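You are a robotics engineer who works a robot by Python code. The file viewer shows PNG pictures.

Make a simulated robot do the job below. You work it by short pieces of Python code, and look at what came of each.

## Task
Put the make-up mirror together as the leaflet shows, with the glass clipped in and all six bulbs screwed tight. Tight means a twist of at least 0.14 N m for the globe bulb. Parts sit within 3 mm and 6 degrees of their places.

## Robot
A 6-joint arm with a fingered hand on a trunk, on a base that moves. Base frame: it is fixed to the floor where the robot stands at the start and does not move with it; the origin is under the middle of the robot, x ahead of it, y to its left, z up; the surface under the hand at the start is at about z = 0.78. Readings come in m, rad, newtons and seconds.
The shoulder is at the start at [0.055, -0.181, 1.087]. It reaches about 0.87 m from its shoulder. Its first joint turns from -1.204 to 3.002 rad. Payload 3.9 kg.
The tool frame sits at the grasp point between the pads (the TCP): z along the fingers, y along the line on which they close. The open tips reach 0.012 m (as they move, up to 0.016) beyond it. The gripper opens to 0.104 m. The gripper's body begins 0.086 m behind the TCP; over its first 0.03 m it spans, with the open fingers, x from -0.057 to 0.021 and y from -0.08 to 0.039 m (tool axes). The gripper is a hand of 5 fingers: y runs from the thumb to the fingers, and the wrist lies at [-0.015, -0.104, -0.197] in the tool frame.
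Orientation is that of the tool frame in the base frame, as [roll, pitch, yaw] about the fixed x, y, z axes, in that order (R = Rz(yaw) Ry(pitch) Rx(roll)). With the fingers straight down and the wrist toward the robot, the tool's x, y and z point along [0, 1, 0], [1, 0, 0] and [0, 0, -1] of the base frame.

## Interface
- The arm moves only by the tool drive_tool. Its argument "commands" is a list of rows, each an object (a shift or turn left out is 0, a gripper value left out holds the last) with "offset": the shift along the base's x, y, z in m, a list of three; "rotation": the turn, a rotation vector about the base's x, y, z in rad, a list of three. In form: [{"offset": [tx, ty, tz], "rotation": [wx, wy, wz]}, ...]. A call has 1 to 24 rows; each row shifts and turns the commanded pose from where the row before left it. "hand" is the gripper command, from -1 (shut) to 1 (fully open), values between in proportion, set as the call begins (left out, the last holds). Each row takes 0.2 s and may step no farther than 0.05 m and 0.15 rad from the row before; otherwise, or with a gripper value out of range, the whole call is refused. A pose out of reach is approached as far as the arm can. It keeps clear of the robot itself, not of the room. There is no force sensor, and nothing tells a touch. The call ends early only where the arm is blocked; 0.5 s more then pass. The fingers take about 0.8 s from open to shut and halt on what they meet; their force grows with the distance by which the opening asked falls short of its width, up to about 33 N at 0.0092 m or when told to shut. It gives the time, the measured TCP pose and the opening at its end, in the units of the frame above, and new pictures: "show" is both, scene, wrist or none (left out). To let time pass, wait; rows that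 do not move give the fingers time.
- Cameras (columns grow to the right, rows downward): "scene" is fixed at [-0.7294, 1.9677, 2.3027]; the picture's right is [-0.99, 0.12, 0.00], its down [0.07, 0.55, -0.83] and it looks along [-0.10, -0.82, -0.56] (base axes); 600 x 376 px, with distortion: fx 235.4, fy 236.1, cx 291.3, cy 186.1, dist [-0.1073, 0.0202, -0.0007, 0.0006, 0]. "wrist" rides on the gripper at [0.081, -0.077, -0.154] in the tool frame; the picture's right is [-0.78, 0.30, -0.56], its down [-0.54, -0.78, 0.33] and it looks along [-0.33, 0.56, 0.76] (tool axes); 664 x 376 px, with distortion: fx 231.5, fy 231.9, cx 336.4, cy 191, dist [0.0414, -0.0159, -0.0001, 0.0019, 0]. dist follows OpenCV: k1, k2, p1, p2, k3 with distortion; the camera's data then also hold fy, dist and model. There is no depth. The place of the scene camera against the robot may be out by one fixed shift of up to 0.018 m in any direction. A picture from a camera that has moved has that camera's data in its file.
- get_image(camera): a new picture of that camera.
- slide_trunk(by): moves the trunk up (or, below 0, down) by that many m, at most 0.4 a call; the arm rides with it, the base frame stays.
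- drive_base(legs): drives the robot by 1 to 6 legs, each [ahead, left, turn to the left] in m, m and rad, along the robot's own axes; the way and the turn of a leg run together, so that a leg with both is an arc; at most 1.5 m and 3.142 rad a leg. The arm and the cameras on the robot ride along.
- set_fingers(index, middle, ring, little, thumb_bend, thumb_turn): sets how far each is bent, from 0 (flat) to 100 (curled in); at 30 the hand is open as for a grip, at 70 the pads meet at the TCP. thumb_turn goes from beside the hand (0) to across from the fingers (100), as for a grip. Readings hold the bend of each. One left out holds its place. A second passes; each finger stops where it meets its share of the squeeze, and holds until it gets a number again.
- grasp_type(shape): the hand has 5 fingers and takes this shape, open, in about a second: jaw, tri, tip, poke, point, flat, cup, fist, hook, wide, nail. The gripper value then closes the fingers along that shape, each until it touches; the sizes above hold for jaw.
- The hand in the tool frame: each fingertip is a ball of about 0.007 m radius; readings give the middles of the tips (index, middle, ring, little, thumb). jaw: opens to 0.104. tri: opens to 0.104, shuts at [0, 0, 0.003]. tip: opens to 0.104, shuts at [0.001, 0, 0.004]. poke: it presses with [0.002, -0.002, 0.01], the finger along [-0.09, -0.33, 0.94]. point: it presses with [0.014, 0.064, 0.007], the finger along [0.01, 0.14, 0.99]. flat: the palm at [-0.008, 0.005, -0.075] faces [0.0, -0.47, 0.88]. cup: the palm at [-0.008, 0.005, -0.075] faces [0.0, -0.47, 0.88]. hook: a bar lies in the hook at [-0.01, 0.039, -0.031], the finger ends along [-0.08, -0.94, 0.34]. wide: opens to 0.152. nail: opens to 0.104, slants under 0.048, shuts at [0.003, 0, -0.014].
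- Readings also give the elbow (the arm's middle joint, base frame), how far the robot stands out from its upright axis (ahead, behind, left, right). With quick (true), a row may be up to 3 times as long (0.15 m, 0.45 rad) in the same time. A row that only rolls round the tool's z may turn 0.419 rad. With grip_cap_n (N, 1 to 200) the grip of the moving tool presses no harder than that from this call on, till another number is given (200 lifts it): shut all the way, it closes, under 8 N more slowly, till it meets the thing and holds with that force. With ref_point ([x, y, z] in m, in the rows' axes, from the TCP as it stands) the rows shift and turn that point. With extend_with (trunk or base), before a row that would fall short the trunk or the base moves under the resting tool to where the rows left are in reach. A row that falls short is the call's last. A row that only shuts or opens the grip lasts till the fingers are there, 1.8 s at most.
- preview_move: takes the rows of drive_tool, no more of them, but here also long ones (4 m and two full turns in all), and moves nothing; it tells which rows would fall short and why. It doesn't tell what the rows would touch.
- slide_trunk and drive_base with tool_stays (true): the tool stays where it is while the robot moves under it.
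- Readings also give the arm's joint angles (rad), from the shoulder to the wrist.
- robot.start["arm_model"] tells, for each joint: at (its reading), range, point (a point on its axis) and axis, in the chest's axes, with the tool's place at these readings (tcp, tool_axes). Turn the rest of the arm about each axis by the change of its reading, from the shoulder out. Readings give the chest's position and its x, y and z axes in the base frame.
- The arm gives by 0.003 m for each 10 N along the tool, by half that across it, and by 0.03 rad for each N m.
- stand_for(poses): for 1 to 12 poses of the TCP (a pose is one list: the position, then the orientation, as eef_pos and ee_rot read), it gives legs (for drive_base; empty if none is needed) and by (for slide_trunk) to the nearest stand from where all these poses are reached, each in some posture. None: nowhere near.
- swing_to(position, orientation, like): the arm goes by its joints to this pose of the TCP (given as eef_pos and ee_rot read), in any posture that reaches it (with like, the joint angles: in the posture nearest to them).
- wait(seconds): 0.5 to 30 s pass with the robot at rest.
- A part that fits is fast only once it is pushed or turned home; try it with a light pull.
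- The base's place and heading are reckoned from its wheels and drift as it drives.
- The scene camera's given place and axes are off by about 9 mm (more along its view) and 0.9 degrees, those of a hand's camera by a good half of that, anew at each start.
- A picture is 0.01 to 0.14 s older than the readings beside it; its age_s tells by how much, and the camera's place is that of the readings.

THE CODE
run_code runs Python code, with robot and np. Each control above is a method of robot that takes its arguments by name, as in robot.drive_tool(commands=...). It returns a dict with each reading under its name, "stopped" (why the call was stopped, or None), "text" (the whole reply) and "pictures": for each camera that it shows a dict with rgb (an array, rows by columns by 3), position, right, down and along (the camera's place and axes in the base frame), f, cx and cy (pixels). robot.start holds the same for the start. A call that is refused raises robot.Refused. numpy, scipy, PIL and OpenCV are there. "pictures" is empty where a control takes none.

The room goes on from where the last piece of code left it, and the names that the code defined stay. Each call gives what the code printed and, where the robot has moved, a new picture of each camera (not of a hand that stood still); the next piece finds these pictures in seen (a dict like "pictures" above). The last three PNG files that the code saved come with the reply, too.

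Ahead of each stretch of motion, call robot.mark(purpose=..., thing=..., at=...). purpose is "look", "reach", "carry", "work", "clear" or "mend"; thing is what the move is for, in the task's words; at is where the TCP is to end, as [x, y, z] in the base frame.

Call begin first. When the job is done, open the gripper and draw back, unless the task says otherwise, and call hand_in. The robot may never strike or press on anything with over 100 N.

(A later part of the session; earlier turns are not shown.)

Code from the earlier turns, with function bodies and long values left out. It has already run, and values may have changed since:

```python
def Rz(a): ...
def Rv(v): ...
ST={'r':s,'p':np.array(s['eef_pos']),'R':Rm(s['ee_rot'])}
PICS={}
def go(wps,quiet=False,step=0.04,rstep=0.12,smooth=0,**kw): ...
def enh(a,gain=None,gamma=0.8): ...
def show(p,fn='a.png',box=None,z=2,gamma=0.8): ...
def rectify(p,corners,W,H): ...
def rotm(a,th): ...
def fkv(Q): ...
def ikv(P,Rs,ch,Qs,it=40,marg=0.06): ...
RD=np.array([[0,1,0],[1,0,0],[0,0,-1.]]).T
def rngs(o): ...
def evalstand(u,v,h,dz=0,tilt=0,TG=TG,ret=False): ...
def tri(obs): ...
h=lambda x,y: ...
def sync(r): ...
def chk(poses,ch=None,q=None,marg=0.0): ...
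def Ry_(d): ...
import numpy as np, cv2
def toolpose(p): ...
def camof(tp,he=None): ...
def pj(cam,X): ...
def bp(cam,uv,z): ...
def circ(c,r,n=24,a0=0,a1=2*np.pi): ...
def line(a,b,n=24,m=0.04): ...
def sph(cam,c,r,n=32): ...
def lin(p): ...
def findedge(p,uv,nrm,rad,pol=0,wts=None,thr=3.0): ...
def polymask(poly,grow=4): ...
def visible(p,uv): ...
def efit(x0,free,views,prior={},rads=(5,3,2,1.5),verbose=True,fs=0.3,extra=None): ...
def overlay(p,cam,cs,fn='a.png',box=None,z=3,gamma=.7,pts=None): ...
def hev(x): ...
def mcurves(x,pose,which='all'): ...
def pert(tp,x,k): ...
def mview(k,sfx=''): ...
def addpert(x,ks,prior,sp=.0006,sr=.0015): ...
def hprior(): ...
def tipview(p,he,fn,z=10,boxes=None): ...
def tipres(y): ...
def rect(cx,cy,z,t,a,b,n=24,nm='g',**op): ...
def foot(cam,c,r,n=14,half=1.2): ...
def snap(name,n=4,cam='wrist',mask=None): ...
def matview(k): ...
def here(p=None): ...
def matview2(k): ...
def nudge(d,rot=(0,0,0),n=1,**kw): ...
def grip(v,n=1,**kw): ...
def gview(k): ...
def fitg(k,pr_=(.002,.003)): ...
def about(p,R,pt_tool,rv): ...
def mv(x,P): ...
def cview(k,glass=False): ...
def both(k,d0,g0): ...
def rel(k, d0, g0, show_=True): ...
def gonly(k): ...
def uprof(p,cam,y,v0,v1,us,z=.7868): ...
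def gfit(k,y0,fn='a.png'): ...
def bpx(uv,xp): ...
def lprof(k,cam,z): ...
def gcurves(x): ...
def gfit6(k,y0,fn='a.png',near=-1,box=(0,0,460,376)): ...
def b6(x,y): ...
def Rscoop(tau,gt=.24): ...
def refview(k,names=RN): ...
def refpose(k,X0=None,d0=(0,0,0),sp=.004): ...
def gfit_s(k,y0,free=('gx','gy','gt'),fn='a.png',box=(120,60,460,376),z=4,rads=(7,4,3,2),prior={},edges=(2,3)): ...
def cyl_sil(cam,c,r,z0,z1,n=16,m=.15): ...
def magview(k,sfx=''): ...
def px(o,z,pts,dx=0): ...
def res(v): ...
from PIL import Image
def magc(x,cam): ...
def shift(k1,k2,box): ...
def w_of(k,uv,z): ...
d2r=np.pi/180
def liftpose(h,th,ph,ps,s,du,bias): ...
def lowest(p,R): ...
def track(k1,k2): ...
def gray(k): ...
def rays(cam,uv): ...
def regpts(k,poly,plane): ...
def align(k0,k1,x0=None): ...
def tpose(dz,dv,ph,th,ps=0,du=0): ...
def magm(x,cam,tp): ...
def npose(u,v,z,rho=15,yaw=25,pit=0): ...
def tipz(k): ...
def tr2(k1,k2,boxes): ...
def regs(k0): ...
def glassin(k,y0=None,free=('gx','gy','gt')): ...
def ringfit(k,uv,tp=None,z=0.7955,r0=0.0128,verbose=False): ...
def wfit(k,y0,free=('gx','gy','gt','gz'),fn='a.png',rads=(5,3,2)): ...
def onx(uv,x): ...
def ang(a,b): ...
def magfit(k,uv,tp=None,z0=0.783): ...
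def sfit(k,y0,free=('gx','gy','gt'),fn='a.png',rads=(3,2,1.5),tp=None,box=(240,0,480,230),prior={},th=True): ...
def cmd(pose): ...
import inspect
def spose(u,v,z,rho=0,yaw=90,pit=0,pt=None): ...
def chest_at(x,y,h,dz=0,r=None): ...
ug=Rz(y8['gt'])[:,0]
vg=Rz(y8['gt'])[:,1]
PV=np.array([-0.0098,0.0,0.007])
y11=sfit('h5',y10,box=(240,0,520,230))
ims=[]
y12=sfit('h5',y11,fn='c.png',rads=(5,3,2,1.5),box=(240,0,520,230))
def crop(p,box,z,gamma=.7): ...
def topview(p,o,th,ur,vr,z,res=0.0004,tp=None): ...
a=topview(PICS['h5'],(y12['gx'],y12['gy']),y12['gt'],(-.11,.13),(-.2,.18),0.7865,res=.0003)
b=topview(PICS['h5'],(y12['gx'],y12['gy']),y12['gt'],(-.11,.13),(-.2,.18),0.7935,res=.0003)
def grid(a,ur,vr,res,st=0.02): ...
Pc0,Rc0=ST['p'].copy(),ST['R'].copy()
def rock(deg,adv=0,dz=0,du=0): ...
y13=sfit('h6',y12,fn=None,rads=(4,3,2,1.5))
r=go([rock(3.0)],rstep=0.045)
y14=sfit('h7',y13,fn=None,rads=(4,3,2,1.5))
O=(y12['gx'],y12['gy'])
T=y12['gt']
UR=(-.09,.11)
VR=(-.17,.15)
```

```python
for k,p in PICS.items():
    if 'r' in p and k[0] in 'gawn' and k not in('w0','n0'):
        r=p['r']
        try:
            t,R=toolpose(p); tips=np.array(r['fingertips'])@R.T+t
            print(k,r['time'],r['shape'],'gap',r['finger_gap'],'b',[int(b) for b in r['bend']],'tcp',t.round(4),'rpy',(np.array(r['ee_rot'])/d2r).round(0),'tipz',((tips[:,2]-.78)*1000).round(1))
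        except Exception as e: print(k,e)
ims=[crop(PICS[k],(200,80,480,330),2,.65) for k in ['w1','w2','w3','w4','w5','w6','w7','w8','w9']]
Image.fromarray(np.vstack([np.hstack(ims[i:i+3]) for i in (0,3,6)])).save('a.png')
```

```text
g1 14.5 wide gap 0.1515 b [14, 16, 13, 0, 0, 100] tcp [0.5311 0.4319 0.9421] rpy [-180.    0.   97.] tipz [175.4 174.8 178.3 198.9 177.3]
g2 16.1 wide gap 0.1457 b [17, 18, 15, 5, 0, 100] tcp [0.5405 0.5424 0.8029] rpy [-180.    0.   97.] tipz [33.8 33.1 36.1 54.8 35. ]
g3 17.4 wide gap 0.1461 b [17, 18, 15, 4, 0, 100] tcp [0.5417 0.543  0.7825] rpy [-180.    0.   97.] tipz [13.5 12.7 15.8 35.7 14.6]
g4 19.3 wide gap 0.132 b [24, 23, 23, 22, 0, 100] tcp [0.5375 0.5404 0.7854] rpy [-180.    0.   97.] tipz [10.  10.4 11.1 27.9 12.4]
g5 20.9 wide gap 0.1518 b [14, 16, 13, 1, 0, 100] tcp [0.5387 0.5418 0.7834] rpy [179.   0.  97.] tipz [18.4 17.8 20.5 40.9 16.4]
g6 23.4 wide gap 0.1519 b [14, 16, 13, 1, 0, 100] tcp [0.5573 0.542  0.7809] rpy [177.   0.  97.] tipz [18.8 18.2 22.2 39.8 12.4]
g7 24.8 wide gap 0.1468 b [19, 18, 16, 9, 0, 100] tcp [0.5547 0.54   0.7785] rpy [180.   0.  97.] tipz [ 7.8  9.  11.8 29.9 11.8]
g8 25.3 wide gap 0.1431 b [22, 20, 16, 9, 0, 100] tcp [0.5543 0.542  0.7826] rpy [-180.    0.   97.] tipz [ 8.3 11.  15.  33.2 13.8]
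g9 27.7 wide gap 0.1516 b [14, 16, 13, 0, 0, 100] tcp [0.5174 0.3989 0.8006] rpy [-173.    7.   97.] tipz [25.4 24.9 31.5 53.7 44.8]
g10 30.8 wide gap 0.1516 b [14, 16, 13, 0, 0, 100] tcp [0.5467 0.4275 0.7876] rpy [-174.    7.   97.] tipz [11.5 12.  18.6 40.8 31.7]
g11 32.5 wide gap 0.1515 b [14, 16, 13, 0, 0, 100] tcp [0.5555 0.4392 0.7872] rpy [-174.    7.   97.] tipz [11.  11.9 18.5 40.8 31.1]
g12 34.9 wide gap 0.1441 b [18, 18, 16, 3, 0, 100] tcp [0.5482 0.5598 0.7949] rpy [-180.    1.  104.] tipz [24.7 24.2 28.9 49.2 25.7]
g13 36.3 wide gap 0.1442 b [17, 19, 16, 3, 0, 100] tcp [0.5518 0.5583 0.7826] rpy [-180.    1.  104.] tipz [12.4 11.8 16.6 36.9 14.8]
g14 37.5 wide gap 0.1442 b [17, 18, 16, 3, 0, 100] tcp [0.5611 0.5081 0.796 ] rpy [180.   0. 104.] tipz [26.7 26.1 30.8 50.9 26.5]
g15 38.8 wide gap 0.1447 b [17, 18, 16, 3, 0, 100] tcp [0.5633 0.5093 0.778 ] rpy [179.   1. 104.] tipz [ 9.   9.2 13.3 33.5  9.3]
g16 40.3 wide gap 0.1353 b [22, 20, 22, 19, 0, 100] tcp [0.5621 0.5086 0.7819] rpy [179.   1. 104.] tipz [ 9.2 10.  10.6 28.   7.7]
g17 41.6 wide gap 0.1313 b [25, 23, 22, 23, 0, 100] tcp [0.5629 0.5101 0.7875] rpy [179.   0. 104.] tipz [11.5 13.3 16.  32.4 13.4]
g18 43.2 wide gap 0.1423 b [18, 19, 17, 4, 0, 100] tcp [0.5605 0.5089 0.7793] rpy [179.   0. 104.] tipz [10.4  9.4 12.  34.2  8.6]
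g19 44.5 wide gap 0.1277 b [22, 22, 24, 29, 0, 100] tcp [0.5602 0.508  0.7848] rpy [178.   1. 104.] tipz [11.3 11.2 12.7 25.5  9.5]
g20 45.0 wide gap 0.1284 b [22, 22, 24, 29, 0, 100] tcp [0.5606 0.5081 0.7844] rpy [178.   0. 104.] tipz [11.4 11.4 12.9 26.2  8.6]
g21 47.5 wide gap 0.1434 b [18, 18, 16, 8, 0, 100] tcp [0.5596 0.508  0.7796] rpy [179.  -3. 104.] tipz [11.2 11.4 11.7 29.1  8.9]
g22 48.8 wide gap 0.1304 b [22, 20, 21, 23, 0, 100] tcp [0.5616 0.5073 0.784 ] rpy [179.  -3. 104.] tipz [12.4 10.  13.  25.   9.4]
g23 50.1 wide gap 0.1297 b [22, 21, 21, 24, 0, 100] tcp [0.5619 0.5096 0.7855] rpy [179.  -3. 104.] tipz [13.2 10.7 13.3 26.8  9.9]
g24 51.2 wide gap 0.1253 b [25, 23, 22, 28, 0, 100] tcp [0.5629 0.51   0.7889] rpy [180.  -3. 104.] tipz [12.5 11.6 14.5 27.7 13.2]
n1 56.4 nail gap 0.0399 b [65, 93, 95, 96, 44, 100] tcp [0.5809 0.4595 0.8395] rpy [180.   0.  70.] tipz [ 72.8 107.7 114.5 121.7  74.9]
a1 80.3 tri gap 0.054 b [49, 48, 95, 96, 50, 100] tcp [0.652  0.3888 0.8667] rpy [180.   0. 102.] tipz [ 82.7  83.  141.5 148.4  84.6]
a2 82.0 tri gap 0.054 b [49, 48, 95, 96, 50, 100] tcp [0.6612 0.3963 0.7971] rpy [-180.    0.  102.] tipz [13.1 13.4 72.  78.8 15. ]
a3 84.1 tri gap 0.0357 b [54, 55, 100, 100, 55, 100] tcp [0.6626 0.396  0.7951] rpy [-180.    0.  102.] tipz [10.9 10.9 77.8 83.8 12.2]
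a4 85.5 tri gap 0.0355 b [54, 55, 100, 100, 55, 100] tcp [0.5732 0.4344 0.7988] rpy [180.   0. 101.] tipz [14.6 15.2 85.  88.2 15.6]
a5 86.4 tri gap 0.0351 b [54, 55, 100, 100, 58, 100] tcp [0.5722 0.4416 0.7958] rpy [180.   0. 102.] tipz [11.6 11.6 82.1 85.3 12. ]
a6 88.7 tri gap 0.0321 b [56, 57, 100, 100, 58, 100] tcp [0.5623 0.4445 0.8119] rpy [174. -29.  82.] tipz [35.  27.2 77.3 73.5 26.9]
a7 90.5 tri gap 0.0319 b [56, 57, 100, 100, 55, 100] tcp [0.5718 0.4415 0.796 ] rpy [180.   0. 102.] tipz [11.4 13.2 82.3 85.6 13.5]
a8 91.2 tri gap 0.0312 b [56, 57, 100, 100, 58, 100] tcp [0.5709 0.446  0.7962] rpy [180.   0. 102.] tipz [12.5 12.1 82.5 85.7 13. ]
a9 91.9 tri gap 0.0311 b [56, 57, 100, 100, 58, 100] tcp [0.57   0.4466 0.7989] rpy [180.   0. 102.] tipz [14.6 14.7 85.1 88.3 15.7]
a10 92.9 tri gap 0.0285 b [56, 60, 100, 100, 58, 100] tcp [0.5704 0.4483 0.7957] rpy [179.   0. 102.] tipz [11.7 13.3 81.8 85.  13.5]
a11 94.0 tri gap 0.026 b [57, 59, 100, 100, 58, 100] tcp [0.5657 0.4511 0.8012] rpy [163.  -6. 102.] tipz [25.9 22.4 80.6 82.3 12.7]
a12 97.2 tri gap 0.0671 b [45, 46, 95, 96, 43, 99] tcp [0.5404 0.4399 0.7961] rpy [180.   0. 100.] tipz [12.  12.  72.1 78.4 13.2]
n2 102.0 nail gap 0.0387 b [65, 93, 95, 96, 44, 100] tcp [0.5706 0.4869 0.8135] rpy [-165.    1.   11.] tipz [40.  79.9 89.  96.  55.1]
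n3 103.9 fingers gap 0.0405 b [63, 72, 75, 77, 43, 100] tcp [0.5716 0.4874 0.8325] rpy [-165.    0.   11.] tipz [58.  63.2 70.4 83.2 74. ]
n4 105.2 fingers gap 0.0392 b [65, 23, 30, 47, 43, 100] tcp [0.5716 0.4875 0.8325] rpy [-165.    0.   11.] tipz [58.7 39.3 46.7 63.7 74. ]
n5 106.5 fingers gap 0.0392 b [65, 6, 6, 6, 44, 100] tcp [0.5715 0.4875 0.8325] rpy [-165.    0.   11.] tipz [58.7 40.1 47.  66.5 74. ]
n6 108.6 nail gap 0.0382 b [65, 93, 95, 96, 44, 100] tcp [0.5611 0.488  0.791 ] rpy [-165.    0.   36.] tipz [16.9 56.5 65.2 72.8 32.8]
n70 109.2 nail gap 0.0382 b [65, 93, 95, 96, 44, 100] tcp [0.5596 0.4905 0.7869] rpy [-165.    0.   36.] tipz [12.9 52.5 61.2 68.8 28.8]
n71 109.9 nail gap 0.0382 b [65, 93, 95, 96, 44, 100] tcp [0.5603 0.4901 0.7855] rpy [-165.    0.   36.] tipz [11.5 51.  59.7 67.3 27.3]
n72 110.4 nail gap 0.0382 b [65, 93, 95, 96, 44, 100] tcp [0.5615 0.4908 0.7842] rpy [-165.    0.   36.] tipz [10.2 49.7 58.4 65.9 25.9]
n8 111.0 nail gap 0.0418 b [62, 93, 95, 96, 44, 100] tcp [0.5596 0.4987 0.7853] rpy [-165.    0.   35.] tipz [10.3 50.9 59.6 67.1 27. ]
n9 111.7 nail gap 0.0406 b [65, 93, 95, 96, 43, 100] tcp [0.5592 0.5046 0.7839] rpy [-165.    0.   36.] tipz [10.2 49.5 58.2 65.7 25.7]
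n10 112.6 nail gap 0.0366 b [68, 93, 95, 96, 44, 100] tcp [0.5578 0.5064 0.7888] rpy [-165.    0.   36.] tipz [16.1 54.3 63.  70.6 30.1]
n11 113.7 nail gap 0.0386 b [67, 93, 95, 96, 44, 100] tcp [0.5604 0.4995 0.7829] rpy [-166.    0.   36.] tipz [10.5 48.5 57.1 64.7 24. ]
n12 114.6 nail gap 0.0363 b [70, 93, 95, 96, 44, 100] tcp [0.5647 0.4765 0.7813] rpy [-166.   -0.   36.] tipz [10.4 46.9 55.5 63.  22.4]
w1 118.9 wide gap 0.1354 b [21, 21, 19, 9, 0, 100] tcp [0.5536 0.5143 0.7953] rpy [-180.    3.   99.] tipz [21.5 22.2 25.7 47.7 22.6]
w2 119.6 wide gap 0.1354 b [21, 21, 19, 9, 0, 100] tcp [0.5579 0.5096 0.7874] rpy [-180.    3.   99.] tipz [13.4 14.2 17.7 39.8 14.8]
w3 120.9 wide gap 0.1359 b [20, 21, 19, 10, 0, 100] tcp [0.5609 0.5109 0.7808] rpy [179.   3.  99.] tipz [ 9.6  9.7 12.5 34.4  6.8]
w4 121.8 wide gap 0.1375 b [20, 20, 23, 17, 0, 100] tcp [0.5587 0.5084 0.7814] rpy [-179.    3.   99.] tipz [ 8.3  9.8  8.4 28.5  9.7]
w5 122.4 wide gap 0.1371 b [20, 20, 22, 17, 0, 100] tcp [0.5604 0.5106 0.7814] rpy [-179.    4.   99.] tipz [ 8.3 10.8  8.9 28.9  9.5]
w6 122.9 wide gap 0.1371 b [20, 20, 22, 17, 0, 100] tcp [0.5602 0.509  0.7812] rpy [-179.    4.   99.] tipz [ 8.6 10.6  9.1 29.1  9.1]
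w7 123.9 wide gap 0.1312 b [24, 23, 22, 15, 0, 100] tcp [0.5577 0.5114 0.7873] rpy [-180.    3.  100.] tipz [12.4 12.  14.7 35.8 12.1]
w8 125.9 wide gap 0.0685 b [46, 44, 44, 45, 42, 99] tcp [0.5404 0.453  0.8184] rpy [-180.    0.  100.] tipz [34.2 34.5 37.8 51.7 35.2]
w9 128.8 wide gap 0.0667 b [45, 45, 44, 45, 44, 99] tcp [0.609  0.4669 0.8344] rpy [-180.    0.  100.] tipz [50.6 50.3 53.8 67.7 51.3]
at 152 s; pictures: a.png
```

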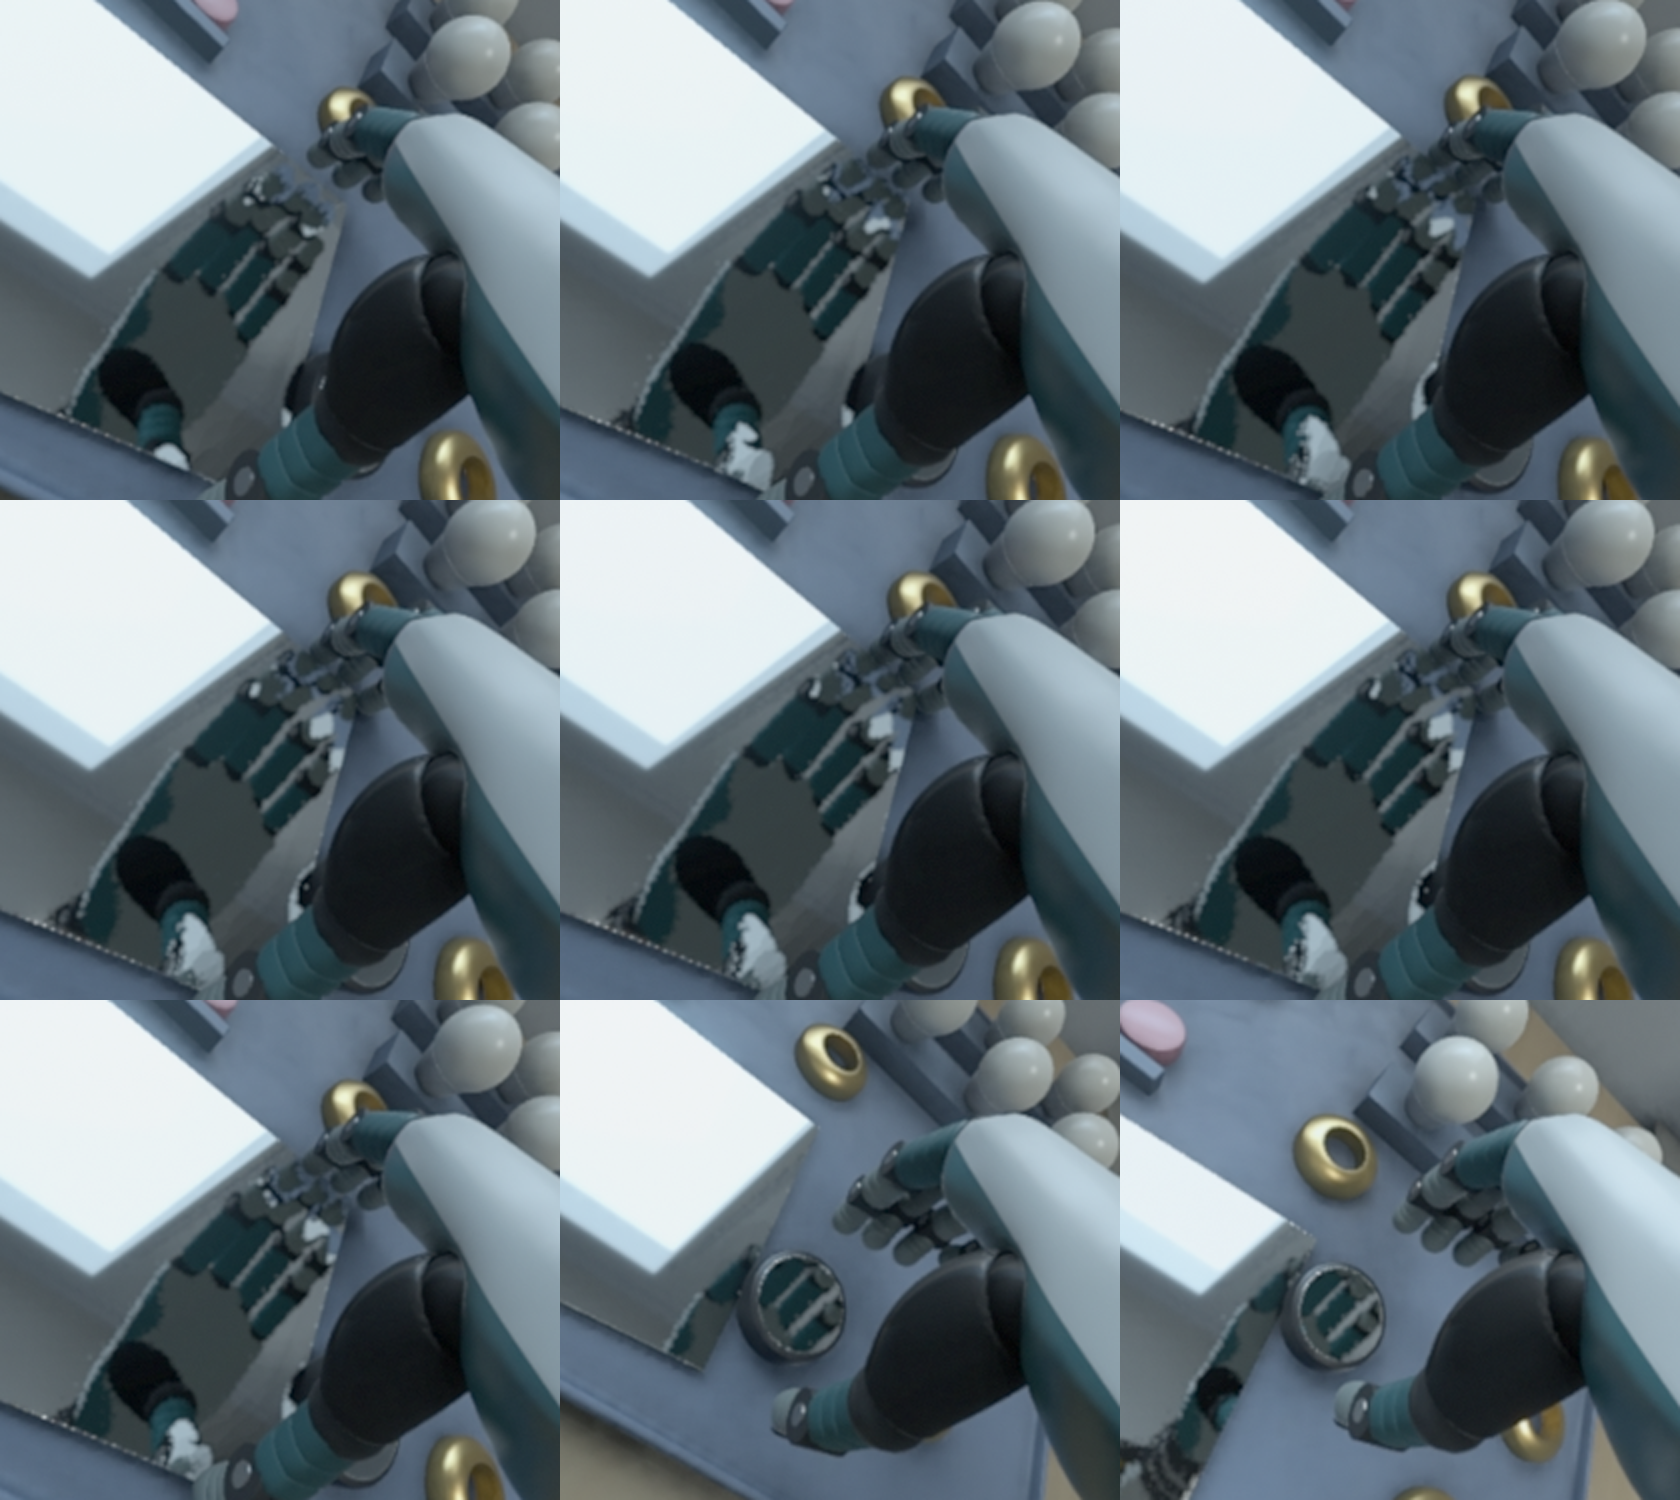

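```python
for k in ['a2','a3','a4','a5','a6','a7','a8','a9','a10','a11','a12','s1','s2','s3','s4','s5','s6','s7','s8','s9','s10','n1','n8','n9','n11','n12','w3','w4','w6','w7']:
    p=PICS[k]; r=p['r']; t,R=toolpose(p); tt=np.array(r['fingertips']); tips=tt@R.T+t
    print(k,r['time'],r['shape'],r['finger_gap'],'rpy',(np.array(r['ee_rot'])/d2r).round(0),(tt[[0,1,4]]*1000).round(1).tolist(),'z',((tips[[0,1,4],2]-.78)*1000).round(1))
ims=[crop(PICS[k],(250,150,410,330),3,.6) for k in ['a2','a3','a5','a6','a7','a9','a10','a11']]
Image.fromarray(np.vstack([np.hstack(ims[i:i+4]) for i in (0,4)])).save('a.png')
ims=[crop(PICS['h1'],(135,140,195,200),8,.6),crop(PICS['w9'],(280,255,340,315),8,.6),crop(PICS['n1'],(300,215,360,275),8,.6),crop(PICS['leaf1'],(280,275,340,335),8,.6)]
Image.fromarray(np.hstack(ims)).save('b.png')
```

```text
a2 82.0 tri 0.054 rpy [-180.    0.  102.] [[7.4, 35.1, 4.0], [-8.2, 35.8, 3.6], [-0.8, -36.0, 2.1]] z [13.1 13.4 15. ]
a3 84.1 tri 0.0357 rpy [-180.    0.  102.] [[8.5, 27.1, 4.2], [-8.2, 26.4, 4.1], [0.6, -29.0, 2.9]] z [10.9 10.9 12.2]
a4 85.5 tri 0.0355 rpy [180.   0. 101.] [[7.3, 28.0, 4.3], [-8.6, 26.8, 3.7], [-0.1, -28.0, 3.2]] z [14.6 15.2 15.6]
a5 86.4 tri 0.0351 rpy [180.   0. 102.] [[7.3, 28.0, 4.3], [-10.1, 27.5, 4.3], [-1.7, -28.7, 3.8]] z [11.6 11.6 12. ]
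a6 88.7 tri 0.0321 rpy [174. -29.  82.] [[9.7, 26.0, 4.6], [-8.3, 25.0, 3.4], [-0.8, -26.4, 2.4]] z [35.  27.2 26.9]
a7 90.5 tri 0.0319 rpy [180.   0. 102.] [[9.7, 26.0, 4.6], [-8.6, 23.6, 2.9], [1.0, -27.3, 2.5]] z [11.4 13.2 13.5]
a8 91.2 tri 0.0312 rpy [180.   0. 102.] [[8.8, 24.7, 3.7], [-8.3, 25.6, 4.2], [-1.7, -26.6, 3.2]] z [12.5 12.1 13. ]
a9 91.9 tri 0.0311 rpy [180.   0. 102.] [[9.1, 25.3, 4.3], [-8.3, 25.6, 4.2], [-1.7, -26.6, 3.2]] z [14.6 14.7 15.7]
a10 92.9 tri 0.0285 rpy [179.   0. 102.] [[10.2, 24.9, 4.4], [-7.9, 20.1, 2.8], [0.0, -23.1, 1.7]] z [11.7 13.3 13.5]
a11 94.0 tri 0.026 rpy [163.  -6. 102.] [[11.0, 23.9, 3.5], [-7.8, 21.2, 4.3], [-3.3, -23.2, 1.6]] z [25.9 22.4 12.7]
a12 97.2 tri 0.0671 rpy [180.   0. 100.] [[8.8, 39.2, 4.3], [-8.9, 37.7, 4.3], [0.5, -43.8, 2.6]] z [12.  12.  13.2]
s1 60.5 tri 0.0351 rpy [-148.   -0.   14.] [[9.1, 25.1, 3.9], [-9.1, 23.8, 4.1], [0.8, -25.5, 3.4]] z [36.8 37.3 64. ]
s2 62.0 tri 0.0351 rpy [-149.    0.   14.] [[9.1, 25.1, 3.9], [-9.1, 23.8, 4.1], [0.8, -25.5, 3.4]] z [19.2 19.8 46. ]
s3 64.5 tri 0.0351 rpy [-149.    0.   14.] [[9.1, 25.1, 3.9], [-9.1, 23.8, 4.1], [0.8, -25.5, 3.4]] z [18.8 19.3 45.5]
s4 65.4 tri 0.0351 rpy [-149.    0.   14.] [[9.1, 25.1, 3.9], [-9.1, 23.8, 4.1], [0.8, -25.5, 3.4]] z [11.2 11.7 38. ]
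s5 67.3 tri 0.0351 rpy [-149.    0.   14.] [[9.1, 25.1, 3.9], [-9.1, 23.8, 4.1], [0.8, -25.5, 3.4]] z [11.1 11.6 37.8]
s6 68.6 tri 0.0337 rpy [-149.    0.   14.] [[9.6, 21.9, 3.6], [-8.5, 22.9, 2.9], [0.8, -25.5, 3.4]] z [11.2 11.3 36. ]
s7 69.9 tri 0.0354 rpy [-149.    0.   14.] [[8.6, 25.3, 4.7], [-8.6, 26.4, 4.2], [0.8, -25.5, 3.4]] z [10.   9.8 37. ]
s8 71.1 tri 0.035 rpy [-149.    0.   14.] [[8.6, 25.3, 4.7], [-8.6, 25.3, 3.5], [0.8, -25.5, 3.4]] z [10.8 11.7 37.9]
s9 72.4 tri 0.0351 rpy [-149.   -0.   14.] [[8.6, 23.9, 3.5], [-8.6, 25.3, 3.5], [0.8, -25.5, 3.4]] z [11.9 11.1 37.1]
s10 73.9 tri 0.0336 rpy [-149.    0.   14.] [[7.6, 25.2, 4.0], [-8.5, 23.6, 4.3], [0.8, -25.5, 3.4]] z [17.7 18.3 44.6]
n1 56.4 nail 0.0399 rpy [180.   0.  70.] [[0.7, 26.7, -13.2], [-9.4, -3.2, -48.1], [0.5, -26.9, -15.5]] z [ 72.8 107.7  74.9]
n8 111.0 nail 0.0418 rpy [-165.    0.   35.] [[1.4, 29.7, -13.0], [-9.0, -3.1, -46.3], [2.4, -28.1, -15.0]] z [10.3 50.9 27. ]
n9 111.7 nail 0.0406 rpy [-165.    0.   36.] [[2.0, 27.1, -13.7], [-9.0, -3.1, -46.3], [2.4, -28.1, -15.0]] z [10.2 49.5 25.7]
n11 113.7 nail 0.0386 rpy [-166.    0.   36.] [[1.8, 26.9, -14.8], [-9.0, -3.1, -46.3], [1.9, -27.3, -14.7]] z [10.5 48.5 24. ]
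n12 114.6 nail 0.0363 rpy [-166.   -0.   36.] [[2.3, 24.2, -15.6], [-9.0, -3.1, -46.3], [1.9, -27.3, -14.7]] z [10.4 46.9 22.4]
w3 120.9 wide 0.1359 rpy [179.   3.  99.] [[5.7, 74.6, -7.8], [-10.5, 75.5, -7.1], [0.5, -75.8, -7.2]] z [9.6 9.7 6.8]
w4 121.8 wide 0.1375 rpy [-179.    3.   99.] [[5.5, 76.4, -8.4], [-11.0, 75.8, -9.1], [-0.5, -74.7, -7.1]] z [8.3 9.8 9.7]
w6 122.9 wide 0.1371 rpy [-179.    4.   99.] [[5.5, 76.4, -8.4], [-9.9, 77.3, -9.5], [-0.5, -74.7, -7.1]] z [ 8.6 10.6  9.1]
w7 123.9 wide 0.1312 rpy [-180.    3.  100.] [[5.8, 69.6, -6.0], [-10.3, 72.0, -5.0], [0.2, -68.5, -4.2]] z [12.4 12.  12.1]
at 152 s; pictures: a.png, b.png
```

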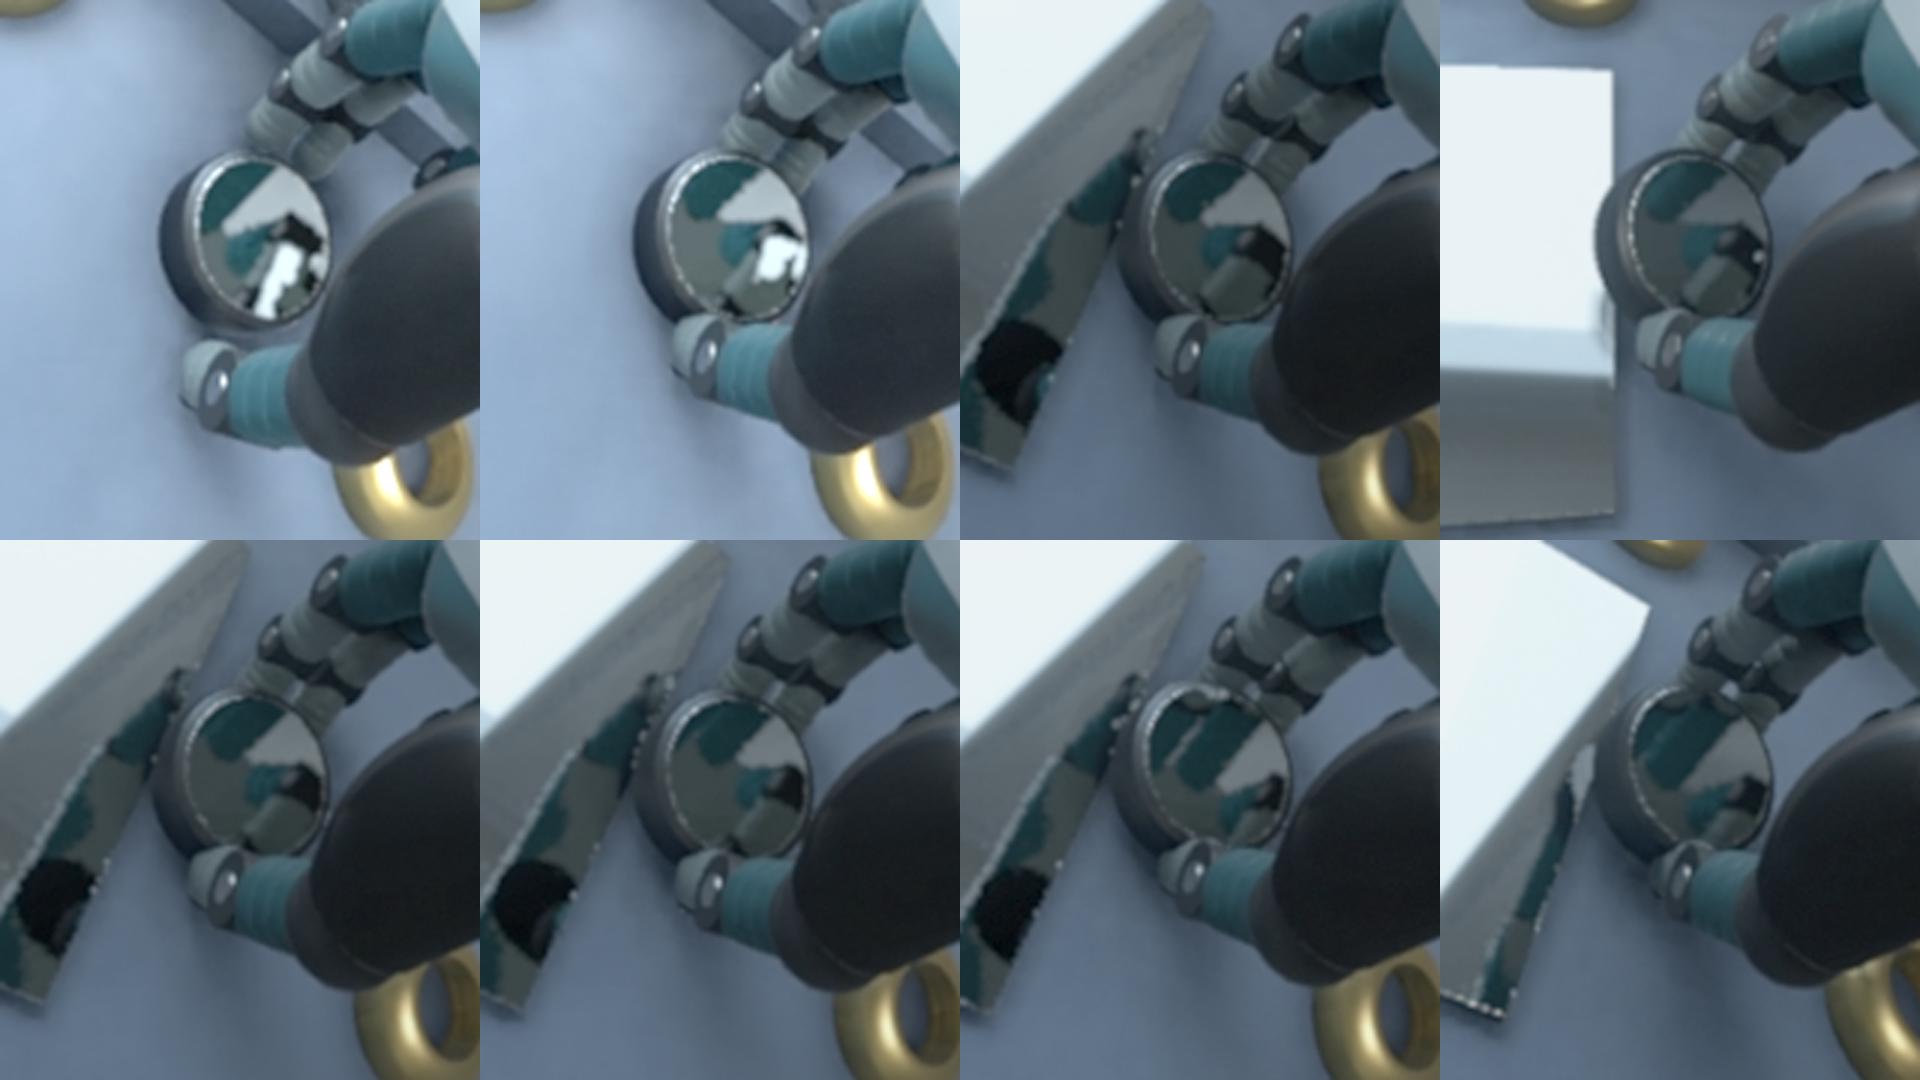

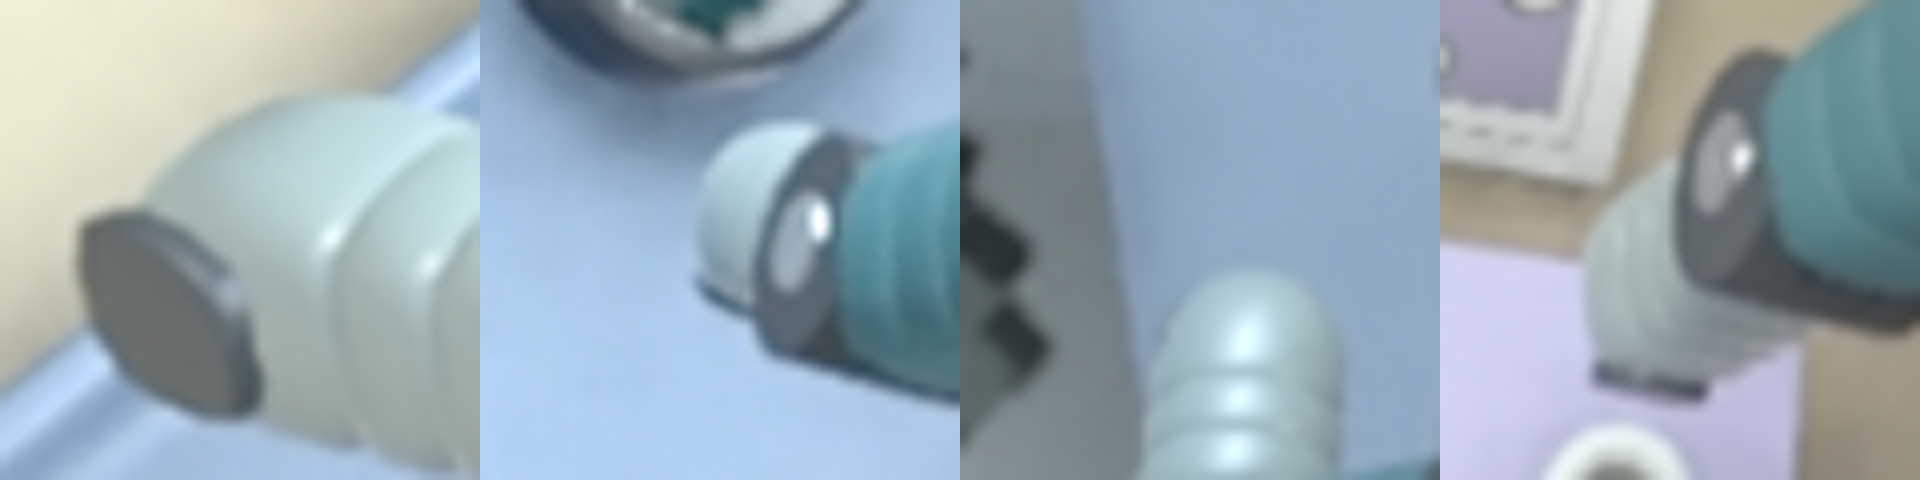

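```python
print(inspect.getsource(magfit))
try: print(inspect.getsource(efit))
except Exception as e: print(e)
ims=[crop(PICS[k],(295,190,375,270),6,.55) for k in ['a2','a3','a5','a7','a9','a10','a11','a12']]
Image.fromarray(np.vstack([np.hstack(ims[i:i+4]) for i in (0,4)])).save('a.png')
ims=[crop(PICS[k],b,8,.55) for k,b in [('mat1',(285,320,345,376)),('w8',(280,195,360,270)),('w9',(270,195,350,270))]]
ims=[cv2.resize(i,(640,600)) for i in ims]
Image.fromarray(np.hstack(ims)).save('b.png')
```

```text
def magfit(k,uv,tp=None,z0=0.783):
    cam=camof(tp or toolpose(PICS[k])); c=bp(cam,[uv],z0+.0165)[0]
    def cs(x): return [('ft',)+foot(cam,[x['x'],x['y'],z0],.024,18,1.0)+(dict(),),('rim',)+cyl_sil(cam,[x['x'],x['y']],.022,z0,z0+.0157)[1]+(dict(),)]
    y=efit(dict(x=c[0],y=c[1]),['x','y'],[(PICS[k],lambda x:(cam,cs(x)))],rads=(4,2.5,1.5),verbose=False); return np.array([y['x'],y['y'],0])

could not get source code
at 152 s; pictures: a.png, b.png
```

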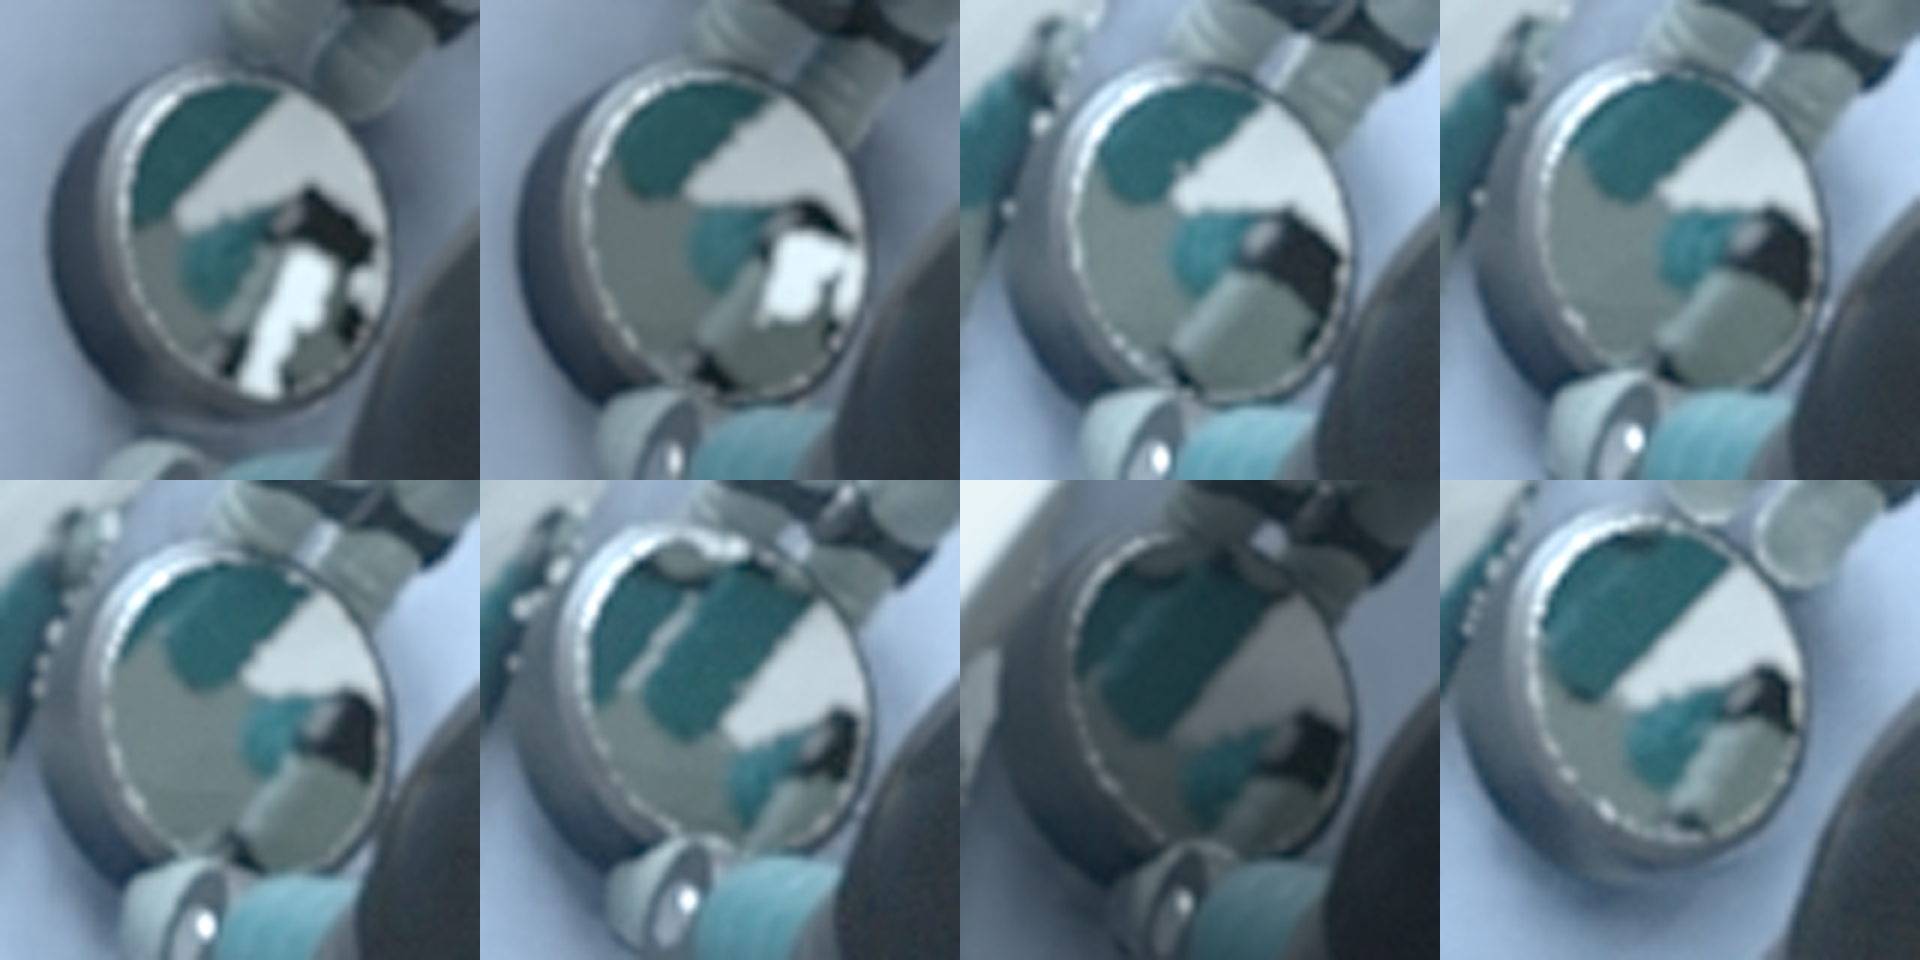

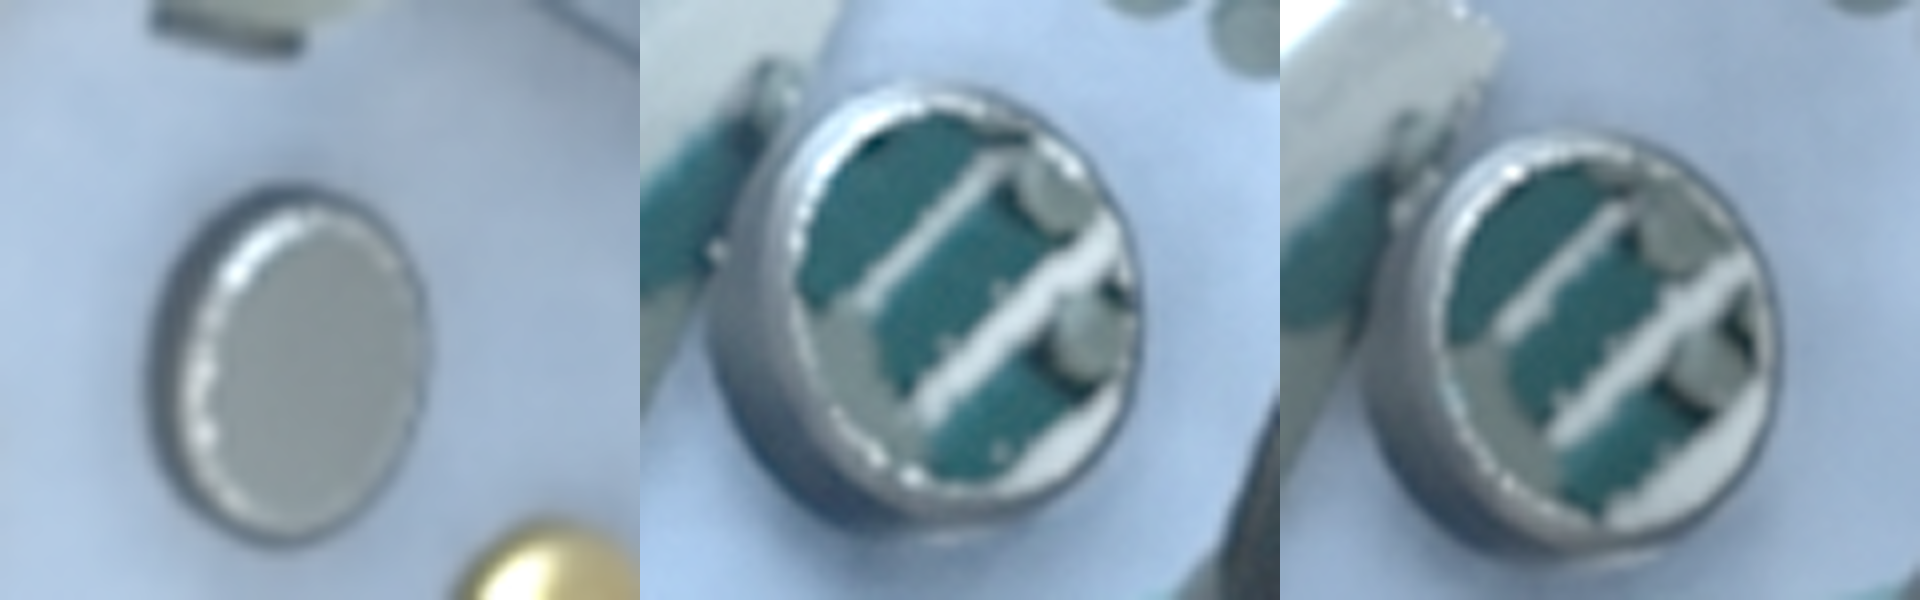

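```python
y8=dict(y14); G=np.array([y8['gx'],y8['gy'],0]); ug=Rz(y8['gt'])[:,0]; vg=Rz(y8['gt'])[:,1]
def GF(X): return (np.array(X)-G)@Rz(y8['gt'])
def gpose(u,v,z,yaw=0,rho=0,pit=0,pt=(0,0,0),z0=0.782):
    R0=Rz(y8['gt']+yaw*d2r)@RD
    R=Rv(pit*d2r*R0[:,1])@Rv(-rho*d2r*R0[:,0])@R0
    return G+u*ug+v*vg+[0,0,z0+z]-R@np.array(pt,float),R
FT=(0,0.029,0.004)
print(G,y8['gt'],GF([0.682,0.518,0]))
ps=[gpose(0.02,-0.14,0.07,yw) for yw in (90,60,30,0,-30,-60,-90)]+[gpose(0.015,-0.169,0.0095,-90,rh,pt=FT) for rh in (-2,-15,-28)]+[gpose(0.048,-0.165,0.0095,-82,rh,pt=FT) for rh in (-28,-2)]
chk(ps)
```

```text
[0.5492 0.6059 0.    ] 0.2351770409152225 [ 0.1086 -0.1164  0.    ]
[0.601 0.474 0.852] [ 0.76  0.29  0.    1.26  0.95 -2.01 -1.48] FAIL 0.004
[0.601 0.474 0.852] [ 0.56  0.35  0.    1.56  0.95 -1.75 -0.96] OK
[0.601 0.474 0.852] [ 0.41  0.31  0.    1.78  0.68 -1.56 -0.47] OK
[0.601 0.474 0.852] [ 0.35  0.15  0.    1.85  0.21 -1.51 -0.06] OK
[0.601 0.474 0.852] [ 0.37 -0.04  0.    1.79 -0.28 -1.5   0.34] OK
[0.601 0.474 0.852] [ 0.44 -0.16  0.    1.61 -0.66 -1.57  0.81] OK
[0.601 0.474 0.852] [ 0.57 -0.18  0.    1.37 -0.83 -1.78  1.31] OK
[0.596 0.473 0.797] [ 0.51 -0.16  0.    1.3  -0.76 -1.68  1.4 ] OK
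[0.597 0.471 0.803] [ 0.55 -0.07  0.    1.37 -0.45 -1.81  1.36] OK
[0.598 0.468 0.809] [ 0.58  0.05  0.    1.4  -0.11 -1.91  1.39] OK
[0.626 0.479 0.809] [ 0.67  0.04  0.    1.25 -0.12 -1.82  1.26] OK
[0.624 0.483 0.797] [ 0.56 -0.16  0.    1.22 -0.74 -1.59  1.31] OK
at 152 s; pictures: none, as the robot has not moved
```

```python
p0,R0=gpose(0.02,-0.14,0.065,0)
robot.mark(purpose='mend',thing='magnifier, as a tool to raise the glass',at=gpose(0.02,-0.14,0.012,-90)[0].tolist())
go([(ST['p']+[0,0,0.05],gpose(0,0,0,80)[1])])
r=robot.grasp_type(shape='tri'); ST['r']=r
go([(p0,R0)],rstep=0.14,hand=0.2)
p=snap('k1',5); show(p,'b.png',z=2,gamma=.65)
UR=(-.13,.24); VR=(-.24,.17)
Image.fromarray(grid(topview(p,G,y8['gt'],UR,VR,0.7855,res=.0004),UR,VR,.0004)).save('a.png')
```

```text
t 152.8 pos [0.5856, 0.4119, 0.8354] rot [-3.141, 0.0, -3.083] gap 0.1414 q [0.627, 0.459, 0.0, 1.368, 1.098, -1.901, -1.36] stopped None
  err mm [-0.4854 -0.7719  1.9412] rad [-0.0006 -0.     -0.0021]
t 156.3 pos [0.6017, 0.4741, 0.8494] rot [-3.141, -0.003, 1.805] gap 0.0627 q [0.347, 0.133, 0.0, 1.862, 0.194, -1.51, -0.059] stopped None
  err mm [ 0.4016 -0.3246  2.4   ] rad [ 0.0028  0.0013 -0.001 ]
k1 6 tcp [0.6019 0.4761 0.8487] err mm [0.6473 1.682  1.6636] rot err [ 0.0046  0.0013 -0.0037]
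at 156 s; pictures: scene, wrist, b.png, a.png
```

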